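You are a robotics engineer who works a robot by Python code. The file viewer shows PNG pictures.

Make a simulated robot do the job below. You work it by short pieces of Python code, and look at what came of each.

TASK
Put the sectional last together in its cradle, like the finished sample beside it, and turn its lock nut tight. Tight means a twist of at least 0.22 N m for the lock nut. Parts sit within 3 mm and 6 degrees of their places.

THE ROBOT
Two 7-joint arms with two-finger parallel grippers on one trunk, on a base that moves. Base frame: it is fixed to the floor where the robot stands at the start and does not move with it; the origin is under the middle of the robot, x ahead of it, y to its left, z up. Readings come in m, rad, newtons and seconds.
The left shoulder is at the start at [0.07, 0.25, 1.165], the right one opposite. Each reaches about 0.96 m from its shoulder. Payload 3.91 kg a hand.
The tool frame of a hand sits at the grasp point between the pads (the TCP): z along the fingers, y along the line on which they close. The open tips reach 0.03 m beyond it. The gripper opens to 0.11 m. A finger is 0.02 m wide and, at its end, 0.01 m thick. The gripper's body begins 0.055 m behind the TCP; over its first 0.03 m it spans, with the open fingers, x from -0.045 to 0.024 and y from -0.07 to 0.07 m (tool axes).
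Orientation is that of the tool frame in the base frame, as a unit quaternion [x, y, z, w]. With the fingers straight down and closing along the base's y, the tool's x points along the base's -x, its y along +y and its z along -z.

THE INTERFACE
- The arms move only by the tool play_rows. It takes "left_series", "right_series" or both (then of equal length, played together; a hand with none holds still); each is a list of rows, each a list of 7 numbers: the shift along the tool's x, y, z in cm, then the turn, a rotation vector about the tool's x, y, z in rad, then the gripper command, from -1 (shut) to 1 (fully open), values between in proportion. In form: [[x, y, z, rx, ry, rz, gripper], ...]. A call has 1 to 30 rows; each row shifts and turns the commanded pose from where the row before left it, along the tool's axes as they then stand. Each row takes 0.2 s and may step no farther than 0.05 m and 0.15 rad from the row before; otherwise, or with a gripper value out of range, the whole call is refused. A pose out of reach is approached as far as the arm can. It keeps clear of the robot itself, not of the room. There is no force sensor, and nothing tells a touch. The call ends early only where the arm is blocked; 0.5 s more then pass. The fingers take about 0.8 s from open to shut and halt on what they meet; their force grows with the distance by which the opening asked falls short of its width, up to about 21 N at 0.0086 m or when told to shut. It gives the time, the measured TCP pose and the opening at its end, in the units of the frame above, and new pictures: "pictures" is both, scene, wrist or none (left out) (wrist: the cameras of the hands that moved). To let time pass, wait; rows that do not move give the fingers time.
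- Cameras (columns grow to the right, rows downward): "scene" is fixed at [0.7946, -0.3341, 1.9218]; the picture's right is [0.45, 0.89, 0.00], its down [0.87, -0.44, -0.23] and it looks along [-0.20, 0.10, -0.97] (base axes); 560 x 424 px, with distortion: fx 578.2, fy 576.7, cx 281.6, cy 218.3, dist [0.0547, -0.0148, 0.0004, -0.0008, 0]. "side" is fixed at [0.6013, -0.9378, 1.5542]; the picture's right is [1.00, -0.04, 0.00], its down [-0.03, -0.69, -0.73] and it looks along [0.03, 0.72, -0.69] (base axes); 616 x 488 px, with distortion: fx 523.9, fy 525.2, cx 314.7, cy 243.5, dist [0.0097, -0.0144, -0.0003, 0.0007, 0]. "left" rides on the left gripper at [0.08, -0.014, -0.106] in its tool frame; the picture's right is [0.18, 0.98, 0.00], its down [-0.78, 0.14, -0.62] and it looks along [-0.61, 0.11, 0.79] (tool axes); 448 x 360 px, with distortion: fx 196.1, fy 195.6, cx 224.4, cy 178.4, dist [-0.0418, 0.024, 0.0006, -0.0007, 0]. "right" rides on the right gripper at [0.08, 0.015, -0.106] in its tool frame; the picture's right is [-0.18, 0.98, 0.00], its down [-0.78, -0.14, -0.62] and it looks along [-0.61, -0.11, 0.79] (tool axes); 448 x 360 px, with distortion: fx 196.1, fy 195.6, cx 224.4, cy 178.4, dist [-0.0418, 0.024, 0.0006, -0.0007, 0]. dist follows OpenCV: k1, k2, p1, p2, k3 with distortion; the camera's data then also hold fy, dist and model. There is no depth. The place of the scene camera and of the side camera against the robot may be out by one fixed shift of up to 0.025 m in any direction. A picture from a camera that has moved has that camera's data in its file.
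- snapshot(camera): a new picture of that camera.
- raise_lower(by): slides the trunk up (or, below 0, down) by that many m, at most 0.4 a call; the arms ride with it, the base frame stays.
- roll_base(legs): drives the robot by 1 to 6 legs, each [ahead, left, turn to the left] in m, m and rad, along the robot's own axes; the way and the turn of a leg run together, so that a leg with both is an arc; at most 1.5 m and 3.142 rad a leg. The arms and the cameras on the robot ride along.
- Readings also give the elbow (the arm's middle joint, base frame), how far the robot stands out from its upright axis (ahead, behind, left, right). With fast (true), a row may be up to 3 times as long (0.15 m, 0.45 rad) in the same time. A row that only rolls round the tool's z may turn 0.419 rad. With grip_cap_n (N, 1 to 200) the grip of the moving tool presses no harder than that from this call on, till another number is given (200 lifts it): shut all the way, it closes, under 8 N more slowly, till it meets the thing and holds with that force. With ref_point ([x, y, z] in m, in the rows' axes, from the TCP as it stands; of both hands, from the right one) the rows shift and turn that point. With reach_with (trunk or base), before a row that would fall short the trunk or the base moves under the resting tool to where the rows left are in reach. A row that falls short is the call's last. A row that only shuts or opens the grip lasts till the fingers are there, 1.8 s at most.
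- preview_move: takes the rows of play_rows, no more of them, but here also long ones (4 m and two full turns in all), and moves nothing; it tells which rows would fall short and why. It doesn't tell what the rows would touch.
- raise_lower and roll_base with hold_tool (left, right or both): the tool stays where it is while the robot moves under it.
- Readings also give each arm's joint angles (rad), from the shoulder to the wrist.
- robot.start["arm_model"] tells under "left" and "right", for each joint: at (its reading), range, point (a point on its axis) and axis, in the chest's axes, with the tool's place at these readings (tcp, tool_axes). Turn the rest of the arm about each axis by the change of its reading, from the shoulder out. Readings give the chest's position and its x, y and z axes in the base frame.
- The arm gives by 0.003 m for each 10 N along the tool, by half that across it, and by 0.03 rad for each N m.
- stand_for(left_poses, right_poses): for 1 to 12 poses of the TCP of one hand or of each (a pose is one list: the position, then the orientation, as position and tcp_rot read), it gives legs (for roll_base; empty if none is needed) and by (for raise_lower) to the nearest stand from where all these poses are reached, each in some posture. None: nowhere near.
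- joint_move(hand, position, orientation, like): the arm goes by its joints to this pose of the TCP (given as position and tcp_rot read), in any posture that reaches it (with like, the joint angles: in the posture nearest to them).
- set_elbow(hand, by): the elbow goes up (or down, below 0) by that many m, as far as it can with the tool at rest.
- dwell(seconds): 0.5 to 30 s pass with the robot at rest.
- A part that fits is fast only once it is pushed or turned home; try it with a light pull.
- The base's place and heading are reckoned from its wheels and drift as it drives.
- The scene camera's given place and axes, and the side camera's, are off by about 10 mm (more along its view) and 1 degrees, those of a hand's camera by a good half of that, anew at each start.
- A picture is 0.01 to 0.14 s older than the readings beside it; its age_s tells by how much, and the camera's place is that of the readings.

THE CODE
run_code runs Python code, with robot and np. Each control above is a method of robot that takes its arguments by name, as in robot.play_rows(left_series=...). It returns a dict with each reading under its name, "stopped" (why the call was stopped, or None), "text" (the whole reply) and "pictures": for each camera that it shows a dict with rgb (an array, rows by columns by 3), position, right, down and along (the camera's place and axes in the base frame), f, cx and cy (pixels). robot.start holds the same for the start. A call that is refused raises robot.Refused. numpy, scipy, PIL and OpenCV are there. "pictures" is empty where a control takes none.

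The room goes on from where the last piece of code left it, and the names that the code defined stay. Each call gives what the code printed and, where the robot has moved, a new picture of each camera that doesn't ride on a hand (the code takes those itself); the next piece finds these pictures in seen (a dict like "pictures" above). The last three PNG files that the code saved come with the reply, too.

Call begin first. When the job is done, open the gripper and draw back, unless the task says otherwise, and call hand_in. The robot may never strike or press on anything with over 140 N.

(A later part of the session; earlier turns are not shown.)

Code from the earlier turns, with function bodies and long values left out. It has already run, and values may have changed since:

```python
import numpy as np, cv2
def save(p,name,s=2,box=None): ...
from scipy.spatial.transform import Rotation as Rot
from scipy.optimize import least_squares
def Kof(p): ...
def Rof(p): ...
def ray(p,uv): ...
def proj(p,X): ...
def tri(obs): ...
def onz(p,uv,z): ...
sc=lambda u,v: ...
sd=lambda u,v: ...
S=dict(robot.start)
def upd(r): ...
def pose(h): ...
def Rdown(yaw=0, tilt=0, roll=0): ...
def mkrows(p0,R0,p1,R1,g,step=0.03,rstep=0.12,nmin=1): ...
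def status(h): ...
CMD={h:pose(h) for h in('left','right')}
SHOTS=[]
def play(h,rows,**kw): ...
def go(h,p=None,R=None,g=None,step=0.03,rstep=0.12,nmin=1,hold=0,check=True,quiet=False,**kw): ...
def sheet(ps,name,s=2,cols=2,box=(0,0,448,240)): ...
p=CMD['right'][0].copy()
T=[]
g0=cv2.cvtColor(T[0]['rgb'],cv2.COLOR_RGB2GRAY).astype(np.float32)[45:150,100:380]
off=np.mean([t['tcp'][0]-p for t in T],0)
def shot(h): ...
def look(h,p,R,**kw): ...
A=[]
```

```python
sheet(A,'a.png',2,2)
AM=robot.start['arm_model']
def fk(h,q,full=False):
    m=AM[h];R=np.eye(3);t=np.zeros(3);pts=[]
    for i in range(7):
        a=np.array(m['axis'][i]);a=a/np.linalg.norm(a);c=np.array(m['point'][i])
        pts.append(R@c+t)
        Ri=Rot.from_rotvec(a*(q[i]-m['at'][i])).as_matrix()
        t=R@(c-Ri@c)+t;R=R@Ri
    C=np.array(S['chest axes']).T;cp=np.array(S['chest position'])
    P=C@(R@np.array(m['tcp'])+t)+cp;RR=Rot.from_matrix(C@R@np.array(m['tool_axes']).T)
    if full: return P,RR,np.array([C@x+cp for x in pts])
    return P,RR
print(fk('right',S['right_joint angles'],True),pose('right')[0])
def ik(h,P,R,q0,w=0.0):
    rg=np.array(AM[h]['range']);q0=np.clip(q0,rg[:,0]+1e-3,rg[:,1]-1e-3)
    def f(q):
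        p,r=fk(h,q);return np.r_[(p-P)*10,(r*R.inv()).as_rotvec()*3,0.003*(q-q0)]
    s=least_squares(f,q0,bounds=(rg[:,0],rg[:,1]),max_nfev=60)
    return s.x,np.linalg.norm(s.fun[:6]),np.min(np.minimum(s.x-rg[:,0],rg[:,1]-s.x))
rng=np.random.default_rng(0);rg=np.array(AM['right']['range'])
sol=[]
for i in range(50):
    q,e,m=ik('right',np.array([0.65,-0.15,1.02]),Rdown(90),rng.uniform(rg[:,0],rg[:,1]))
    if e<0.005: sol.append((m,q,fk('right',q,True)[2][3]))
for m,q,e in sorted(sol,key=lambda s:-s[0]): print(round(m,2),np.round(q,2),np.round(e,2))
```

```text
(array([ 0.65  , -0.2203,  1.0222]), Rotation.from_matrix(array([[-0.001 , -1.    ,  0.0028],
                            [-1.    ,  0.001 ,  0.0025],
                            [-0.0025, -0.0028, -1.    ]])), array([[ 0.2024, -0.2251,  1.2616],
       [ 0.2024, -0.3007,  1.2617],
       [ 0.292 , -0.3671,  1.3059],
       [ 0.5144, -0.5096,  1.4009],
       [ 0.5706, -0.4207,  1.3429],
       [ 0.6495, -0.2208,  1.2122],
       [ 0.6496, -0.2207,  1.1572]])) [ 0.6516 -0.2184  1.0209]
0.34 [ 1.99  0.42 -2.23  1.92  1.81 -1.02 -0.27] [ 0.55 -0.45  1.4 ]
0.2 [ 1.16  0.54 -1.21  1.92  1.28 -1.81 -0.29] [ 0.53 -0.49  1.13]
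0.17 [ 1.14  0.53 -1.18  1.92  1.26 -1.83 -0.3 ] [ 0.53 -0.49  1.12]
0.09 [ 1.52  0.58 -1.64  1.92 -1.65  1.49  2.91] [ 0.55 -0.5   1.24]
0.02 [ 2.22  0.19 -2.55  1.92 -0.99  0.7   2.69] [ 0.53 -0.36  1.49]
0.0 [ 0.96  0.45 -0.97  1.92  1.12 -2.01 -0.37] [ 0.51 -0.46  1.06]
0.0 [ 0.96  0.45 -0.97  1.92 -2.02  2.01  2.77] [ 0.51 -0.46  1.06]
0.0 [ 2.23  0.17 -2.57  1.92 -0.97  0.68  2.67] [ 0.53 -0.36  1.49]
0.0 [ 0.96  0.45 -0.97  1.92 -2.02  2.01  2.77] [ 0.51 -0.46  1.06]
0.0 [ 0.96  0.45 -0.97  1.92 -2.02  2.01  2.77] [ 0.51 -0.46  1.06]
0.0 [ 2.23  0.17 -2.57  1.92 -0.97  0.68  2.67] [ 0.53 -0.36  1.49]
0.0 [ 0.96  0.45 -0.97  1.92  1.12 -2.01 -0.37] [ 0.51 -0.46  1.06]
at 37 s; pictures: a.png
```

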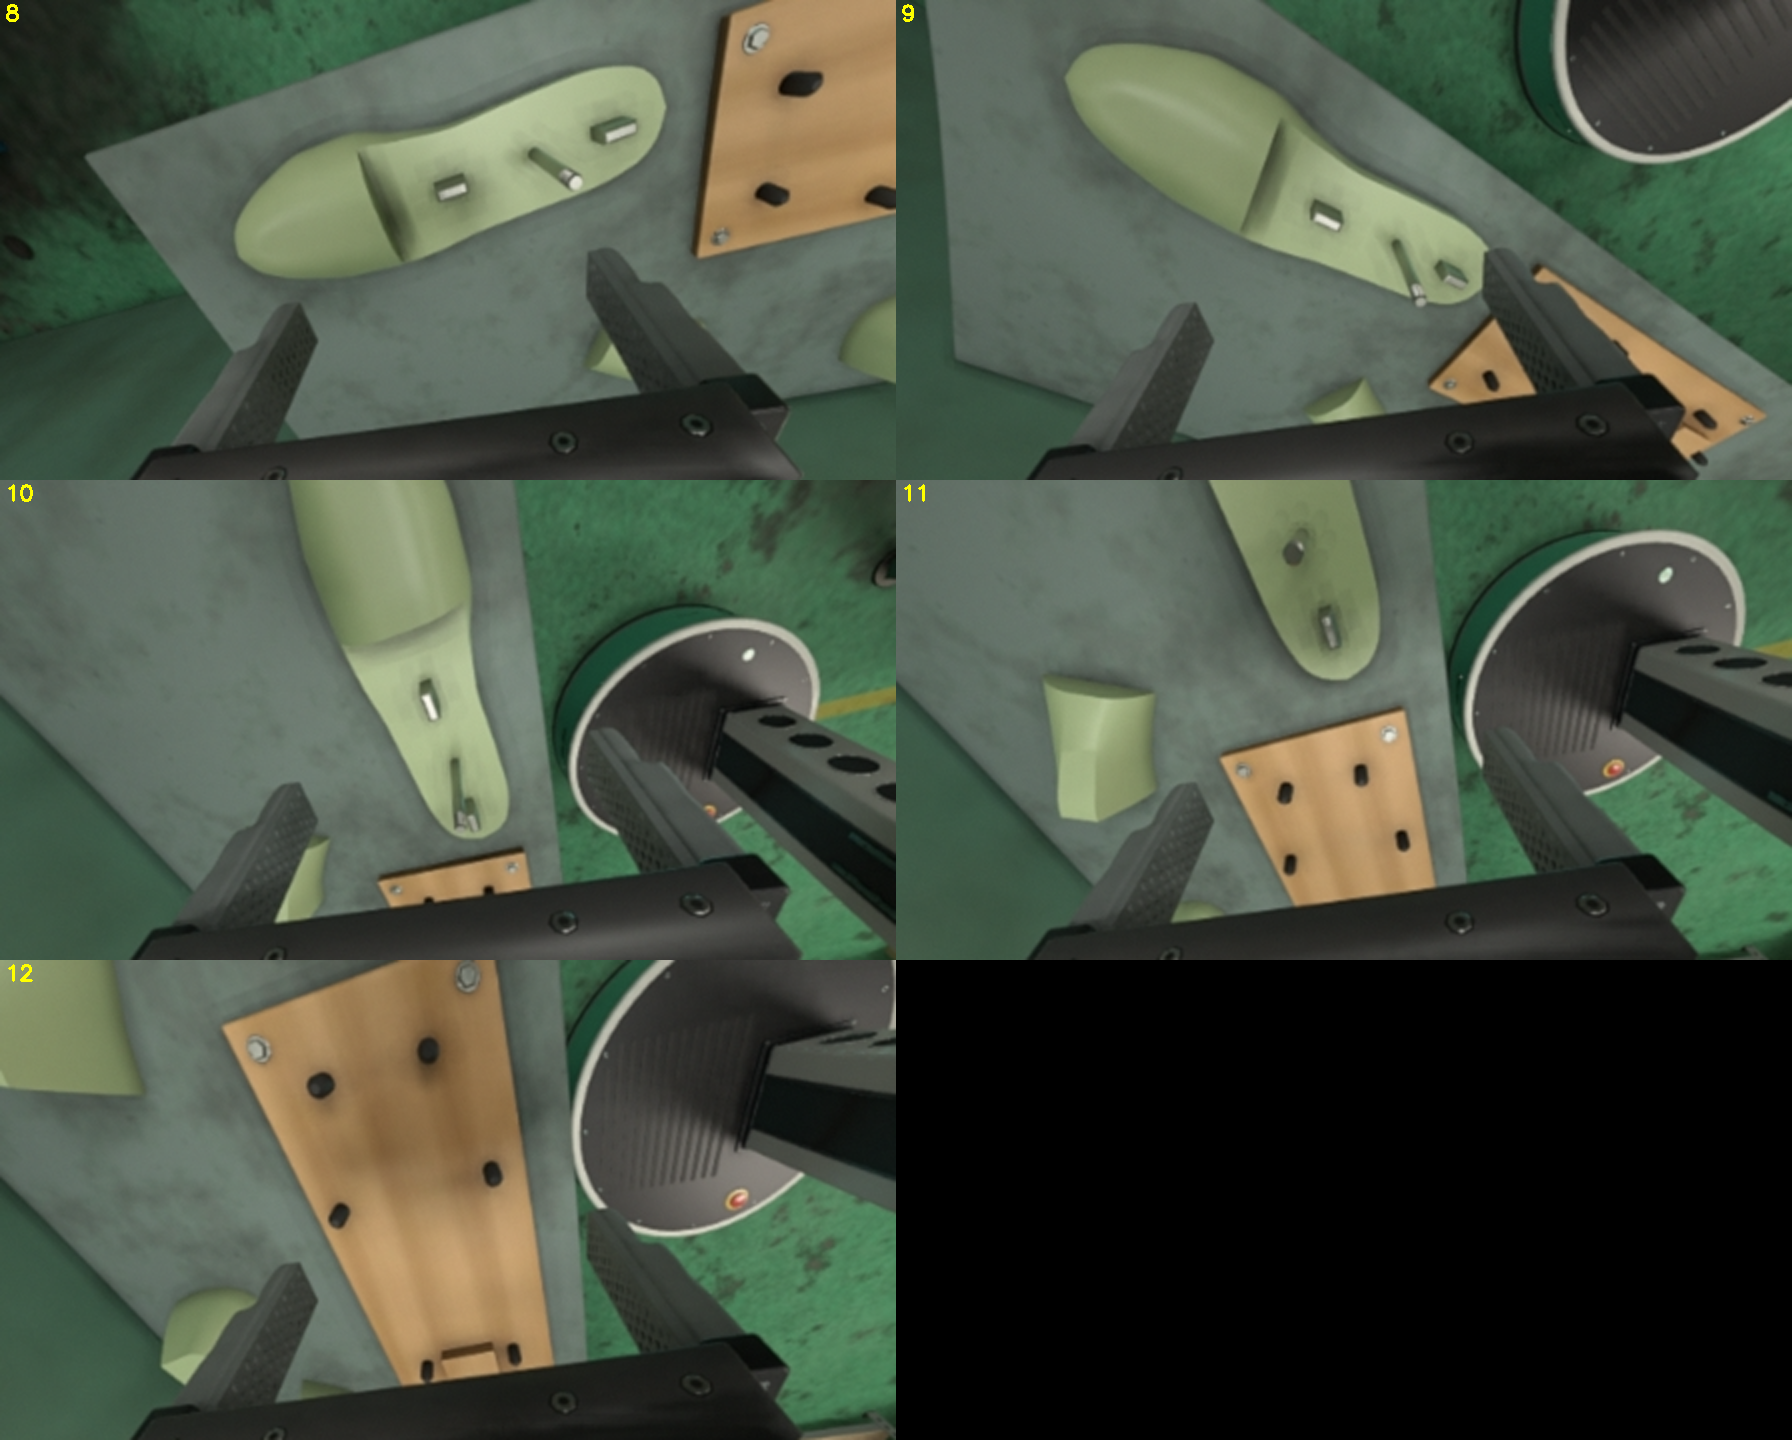

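```python
go('right',[0.62,-0.35,1.12],Rdown(60))
go('right',[0.55,-0.48,1.2],Rdown(0))
q,e,m=ik('right',np.array([0.55,-0.48,1.2]),Rdown(0),np.array([1.6,0.9,-1.9,2.0,1.7,-1.4,0.6]));print(q,e,m,fk('right',q,True)[2][3])
r=upd(robot.joint_move(hand='right',position=[0.55,-0.48,1.2],orientation=[0,1,0,0],like=list(map(float,q))));print(r['text'])
CMD['right']=(np.array([0.55,-0.48,1.2]),Rdown(0));status('right')
```

```text
right p [ 0.6203 -0.3485  1.1209] err mm [0.3 1.5 0.9] rot err deg [0.1  0.06 0.16] open 0.1098 q [-0.785, 2.201, 0.744, 2.091, 1.888, -1.239, -0.138] t 39.0
right p [ 0.5517 -0.4791  1.2005] err mm [1.7 0.9 0.5] rot err deg [ 0.23  0.11 -0.11] open 0.1098 q [-0.328, 1.782, 0.585, 2.126, 1.874, -1.67, 0.665] t 42.1
[ 1.9589  1.446  -1.6189  2.1205  1.7925 -1.8312  0.7021] 2.4761748252379694e-06 0.175935216243432 [ 0.2653 -0.6952  1.2905]
clock: 48.0
left_position: [0.6723, 0.1078, 1.2063]
left_tcp_rot: [0.0, 1.0, 0.0, 0.0]
left_opening: 0.1097
left_joint angles: [1.433, 0.616, -1.066, 1.862, 1.581, -2.009, 1.218]
left_elbow: [0.5351, 0.4175, 1.2386]
right_position: [0.5496, -0.4813, 1.1991]
right_tcp_rot: [0.0, 1.0, 0.002, 0.0]
right_opening: 0.1098
right_joint angles: [1.456, 1.452, -1.11, 2.142, 1.754, -1.864, 0.712]
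right_elbow: [0.266, -0.6937, 1.2794]
trunk travel left (down, up): [-0.711, 0.229]
robot x, y, heading: [0.1323, -0.0487, -0.002]
stands out: [0.594, 0.29, 0.547, 0.721]
chest position: [0.1343, -0.0528, 1.2775]
chest axes: [[1.0, -0.0002, -0.0028], [0.0003, 1.0, 0.0008], [0.0028, -0.0008, 1.0]]
right p [ 0.5496 -0.4813  1.1991] err mm [-0.4 -1.3 -0.9] rot err deg [0.23 0.   0.  ] open 0.1098 q [1.456, 1.452, -1.11, 2.142, 1.754, -1.864, 0.712] t 48.0
at 48 s; pictures: scene, side
```

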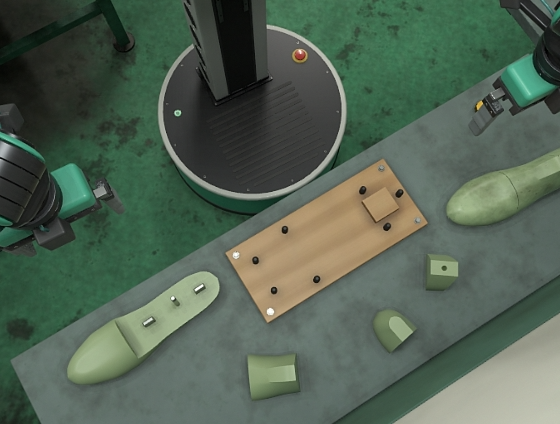

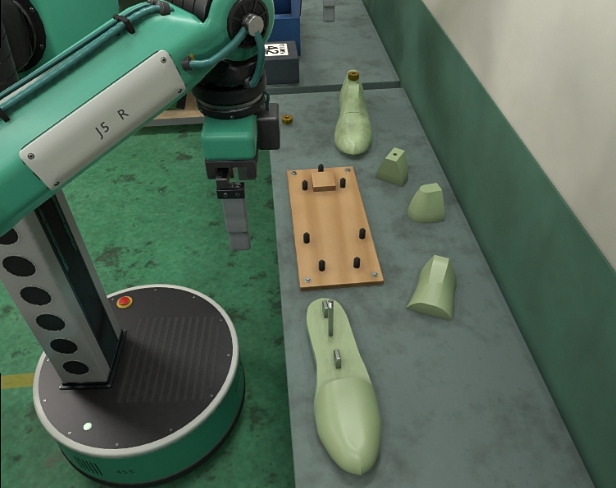

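```python
CMD['left']=(np.array([0.6724,0.1079,1.207]),Rdown(0))
B=[]
B.append(look('left',[0.70,0.20,1.07],Rdown(0)))
B.append(look('left',[0.63,0.20,1.04],Rdown(0)))
sheet(B,'a.png',3,1)
```

```text
left p [0.7001 0.2008 1.0695] err mm [ 0.1  0.8 -0.5] rot err deg [0. 0. 0.] open 0.1097 q [1.396, 0.867, -1.354, 1.848, 1.484, -1.681, 0.965] t 50.4
left p [0.6296 0.2001 1.0421] err mm [-0.4  0.1  2.1] rot err deg [0. 0. 0.] open 0.1097 q [1.34, 0.972, -1.382, 2.073, 1.456, -1.63, 1.086] t 51.7
at 52 s; pictures: scene, side, a.png
```

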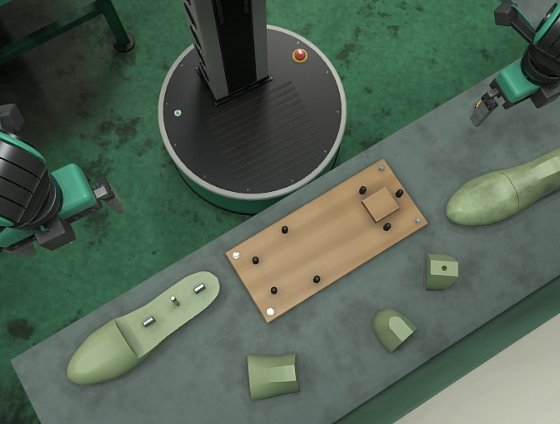

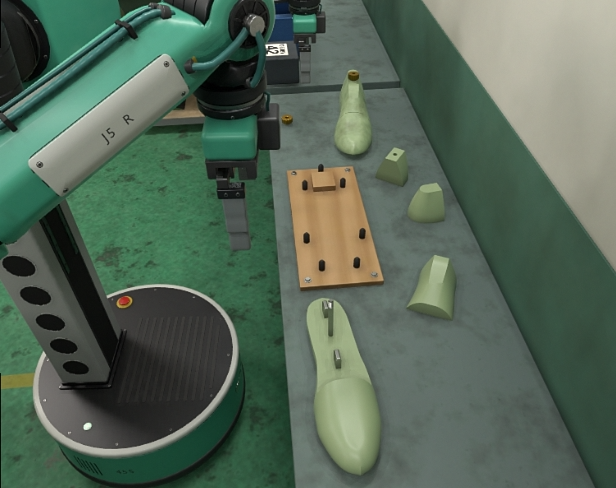

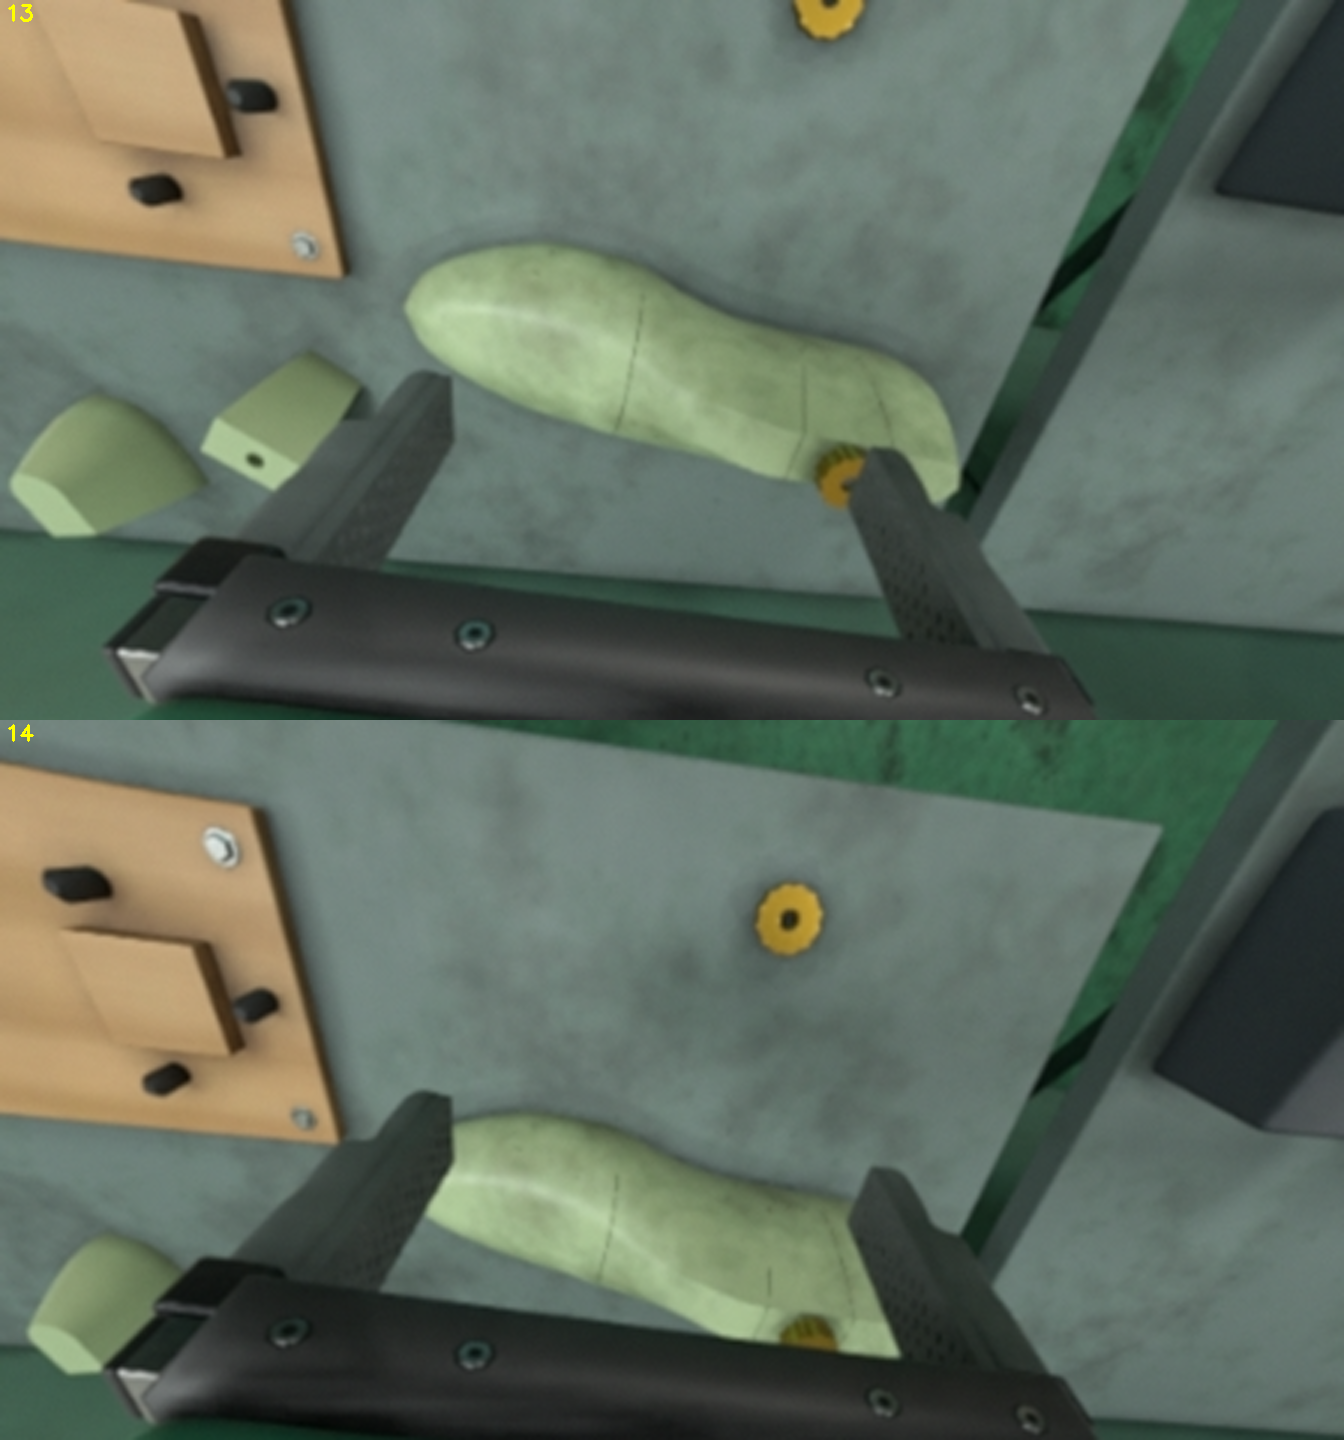

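```python
B=[]
B.append(look('left',[0.64,0.22,1.03],Rdown(0,-25)))
B.append(look('left',[0.75,0.20,1.05],Rdown(0,0)))
B.append(look('left',[0.72,0.02,1.03],Rdown(0,-15)))
B.append(look('left',[0.68,-0.04,1.03],Rdown(-40,0)))
sheet(B[:2],'a.png',3,1);sheet(B[2:],'b.png',3,1)
```

```text
left p [0.6391 0.2211 1.0312] err mm [-0.9  1.1  1.2] rot err deg [-0.02  0.18  0.11] open 0.1097 q [1.25, 1.117, -1.395, 2.271, 0.99, -1.396, 1.178] t 53.2
left p [0.7498 0.2016 1.0496] err mm [-0.2  1.6 -0.4] rot err deg [-0.23  0.23  0.  ] open 0.1097 q [1.384, 0.794, -1.377, 1.676, 1.447, -1.644, 0.864] t 55.0
left p [0.7175 0.0218 1.0307] err mm [-2.5  1.8  0.7] rot err deg [-0.01  0.07  0.11] open 0.1097 q [1.363, 0.506, -1.45, 1.841, 1.147, -1.567, 1.311] t 58.0
left p [ 0.6782 -0.0379  1.0304] err mm [-1.8  2.1  0.4] rot err deg [ 0.11 -0.04  0.01] open 0.1097 q [1.401, 0.358, -1.475, 1.726, 1.415, -1.63, 0.66] t 60.0
at 60 s; pictures: scene, side, a.png, b.png
```

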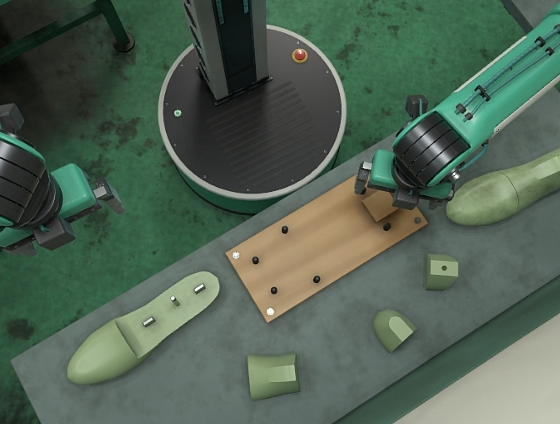

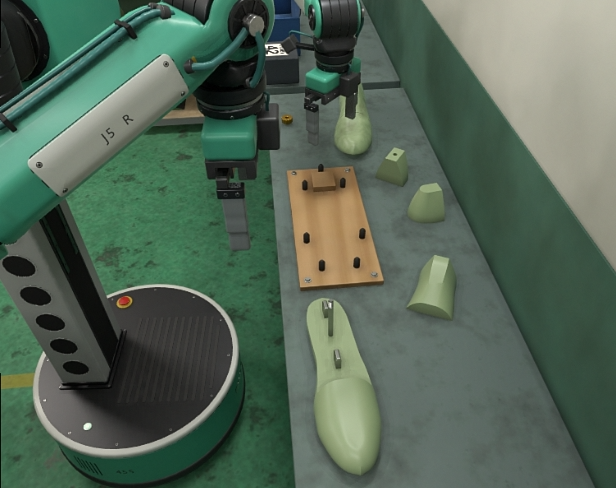

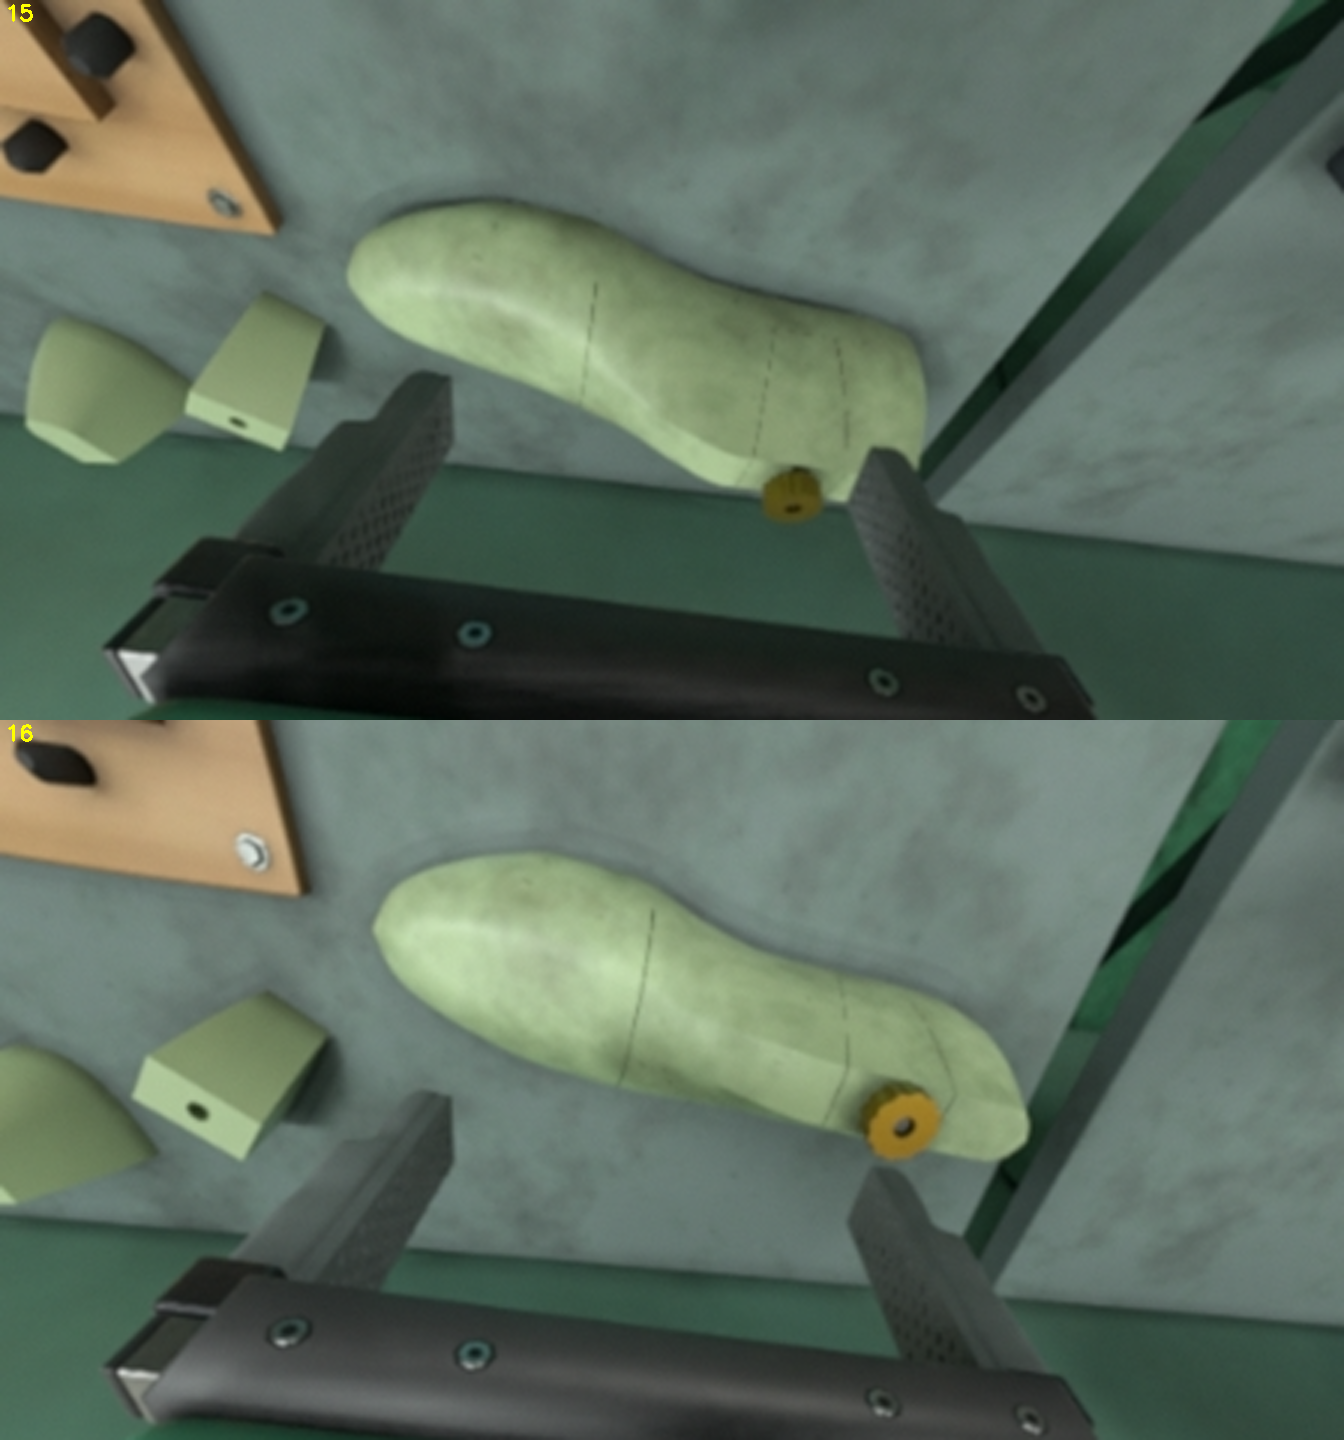

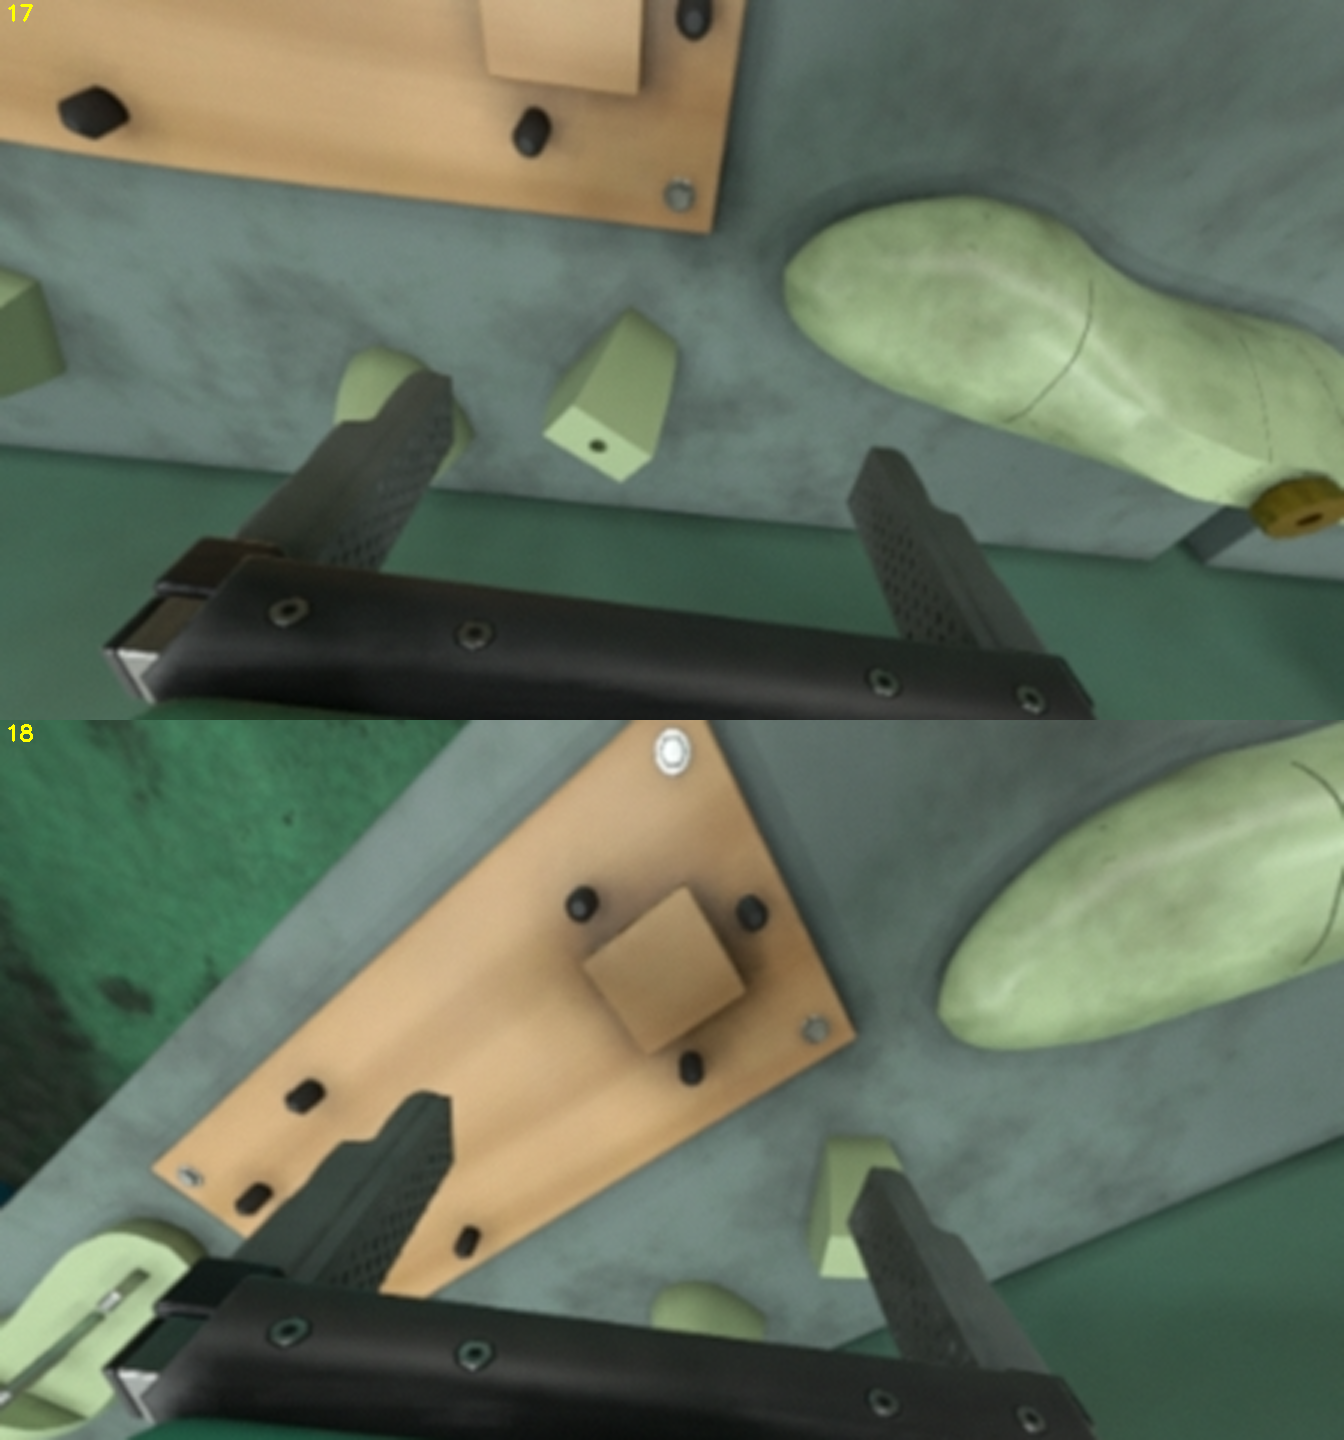

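```python
B=[]
B.append(look('left',[0.65,-0.08,1.04],Rdown(-85,5)))
B.append(look('left',[0.68,-0.15,1.06],Rdown(0,0)))
B.append(look('left',[0.66,-0.10,1.03],Rdown(50,10)))
B.append(look('left',[0.64,0.10,1.06],Rdown(0,10)))
go('left',[0.58,0.22,1.10],Rdown(0))
B.append(look('right',[0.68,-0.2,1.06],Rdown(0,0)))
B.append(look('right',[0.66,-0.08,1.02],Rdown(0,0)))
sheet(B,'a.png',2,2)
```

```text
left p [ 0.6482 -0.0774  1.0421] err mm [-1.8  2.6  2.1] rot err deg [ 0.02  0.27 -0.04] open 0.1097 q [1.454, 0.237, -1.524, 1.714, 1.463, -1.693, -0.009] t 62.1
left p [ 0.6784 -0.1489  1.0592] err mm [-1.6  1.1 -0.8] rot err deg [0.   0.23 0.  ] open 0.1097 q [1.422, 0.084, -1.433, 1.511, 1.417, -1.684, 1.408] t 65.7
left p [ 0.6597 -0.0999  1.0336] err mm [-0.3  0.1  3.6] rot err deg [-0.11  0.21  0.14] open 0.1097 q [1.297, 0.255, -1.354, 1.656, 1.457, -1.625, 2.239] t 68.0
left p [0.6384 0.1022 1.0597] err mm [-1.6  2.2 -0.3] rot err deg [-0.02  0.33 -0.23] open 0.1097 q [1.326, 0.681, -1.316, 1.908, 1.592, -1.789, 1.218] t 70.3
left p [0.5815 0.2229 1.1006] err mm [1.5 2.9 0.6] rot err deg [-0.11  0.23 -0.23] open 0.1097 q [1.358, 1.084, -1.243, 2.22, 1.576, -1.738, 1.117] t 71.9
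right p [ 0.6777 -0.2001  1.0608] err mm [-2.3 -0.1  0.8] rot err deg [0.11 0.11 0.  ] open 0.1098 q [1.346, 0.668, -1.323, 1.89, 1.435, -1.721, 1.189] t 75.8
right p [ 0.6601 -0.0802  1.0199] err mm [ 0.1 -0.2 -0.1] rot err deg [0.11 0.11 0.  ] open 0.1098 q [1.307, 0.403, -1.398, 1.81, 1.347, -1.688, 1.37] t 77.7
at 78 s; pictures: scene, side, a.png
```

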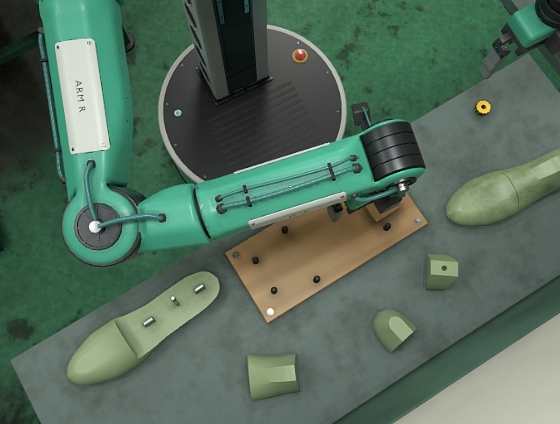

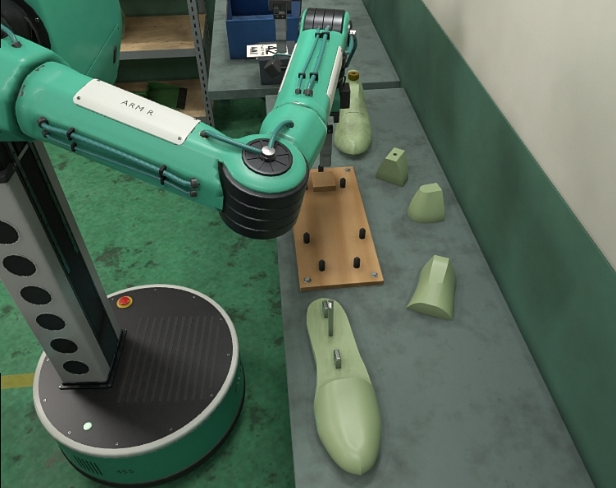

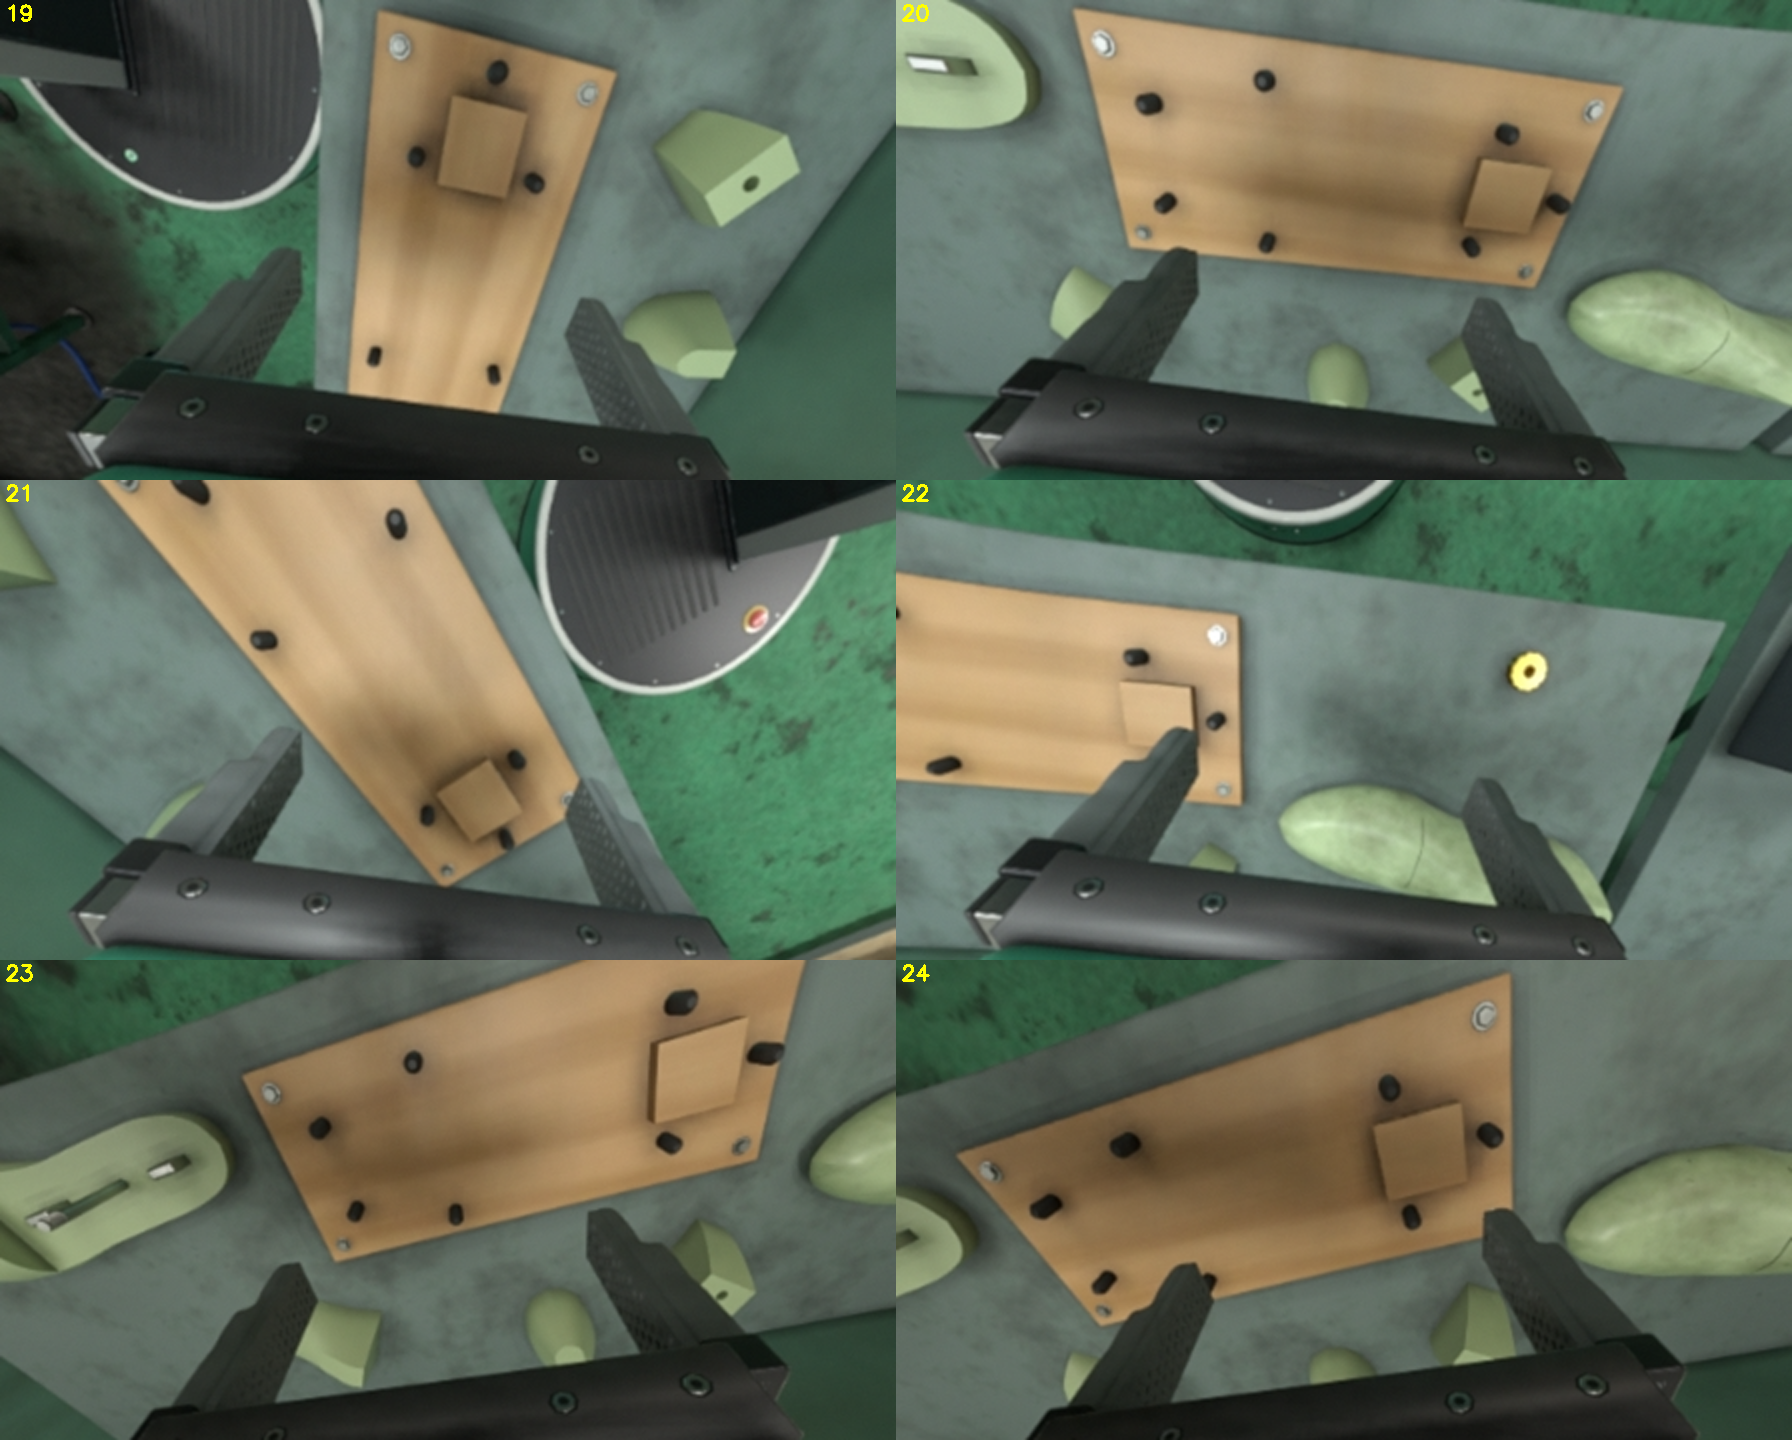

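```python
B=[]
B.append(look('right',[0.80,-0.08,1.02],Rdown(0,0)))
B.append(look('right',[0.79,-0.05,1.02],Rdown(70,0)))
B.append(look('right',[0.80,-0.13,1.02],Rdown(-70,0)))
B.append(look('right',[0.81,-0.22,1.02],Rdown(0,0)))
B.append(look('right',[0.81,-0.37,1.02],Rdown(0,0)))
B.append(look('right',[0.81,-0.38,1.02],Rdown(-70,0)))
sheet(B,'a.png',2,2)
```

```text
right p [ 0.8003 -0.0813  1.0203] err mm [ 0.3 -1.3  0.3] rot err deg [-0.11  0.11  0.  ] open 0.1098 q [1.368, 0.262, -1.389, 1.302, 1.346, -1.641, 1.012] t 79.3
right p [ 0.7894 -0.0484  1.0188] err mm [-0.6  1.6 -1.2] rot err deg [-0.04  0.25 -0.11] open 0.1098 q [1.4, 0.213, -1.443, 1.295, 1.384, -1.611, -0.154] t 82.2
right p [ 0.7991 -0.1312  1.0207] err mm [-0.9 -1.2  0.7] rot err deg [-0.19  0.13  0.04] open 0.1098 q [1.302, 0.358, -1.288, 1.377, 1.285, -1.7, 2.187] t 87.1
right p [ 0.8089 -0.2199  1.0194] err mm [-1.1  0.1 -0.6] rot err deg [0.11 0.23 0.  ] open 0.1098 q [1.342, 0.531, -1.347, 1.412, 1.36, -1.641, 0.852] t 90.0
right p [ 0.8094 -0.3682  1.0204] err mm [-0.6  1.8  0.4] rot err deg [ 0.11  0.23 -0.11] open 0.1098 q [1.332, 0.777, -1.33, 1.415, 1.393, -1.611, 0.616] t 91.8
right p [ 0.8093 -0.3819  1.0193] err mm [-0.7 -1.9 -0.7] rot err deg [-0.12  0.23 -0.37] open 0.1098 q [1.299, 0.785, -1.279, 1.408, 1.363, -1.635, 1.815] t 94.7
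at 95 s; pictures: scene, side, a.png
```

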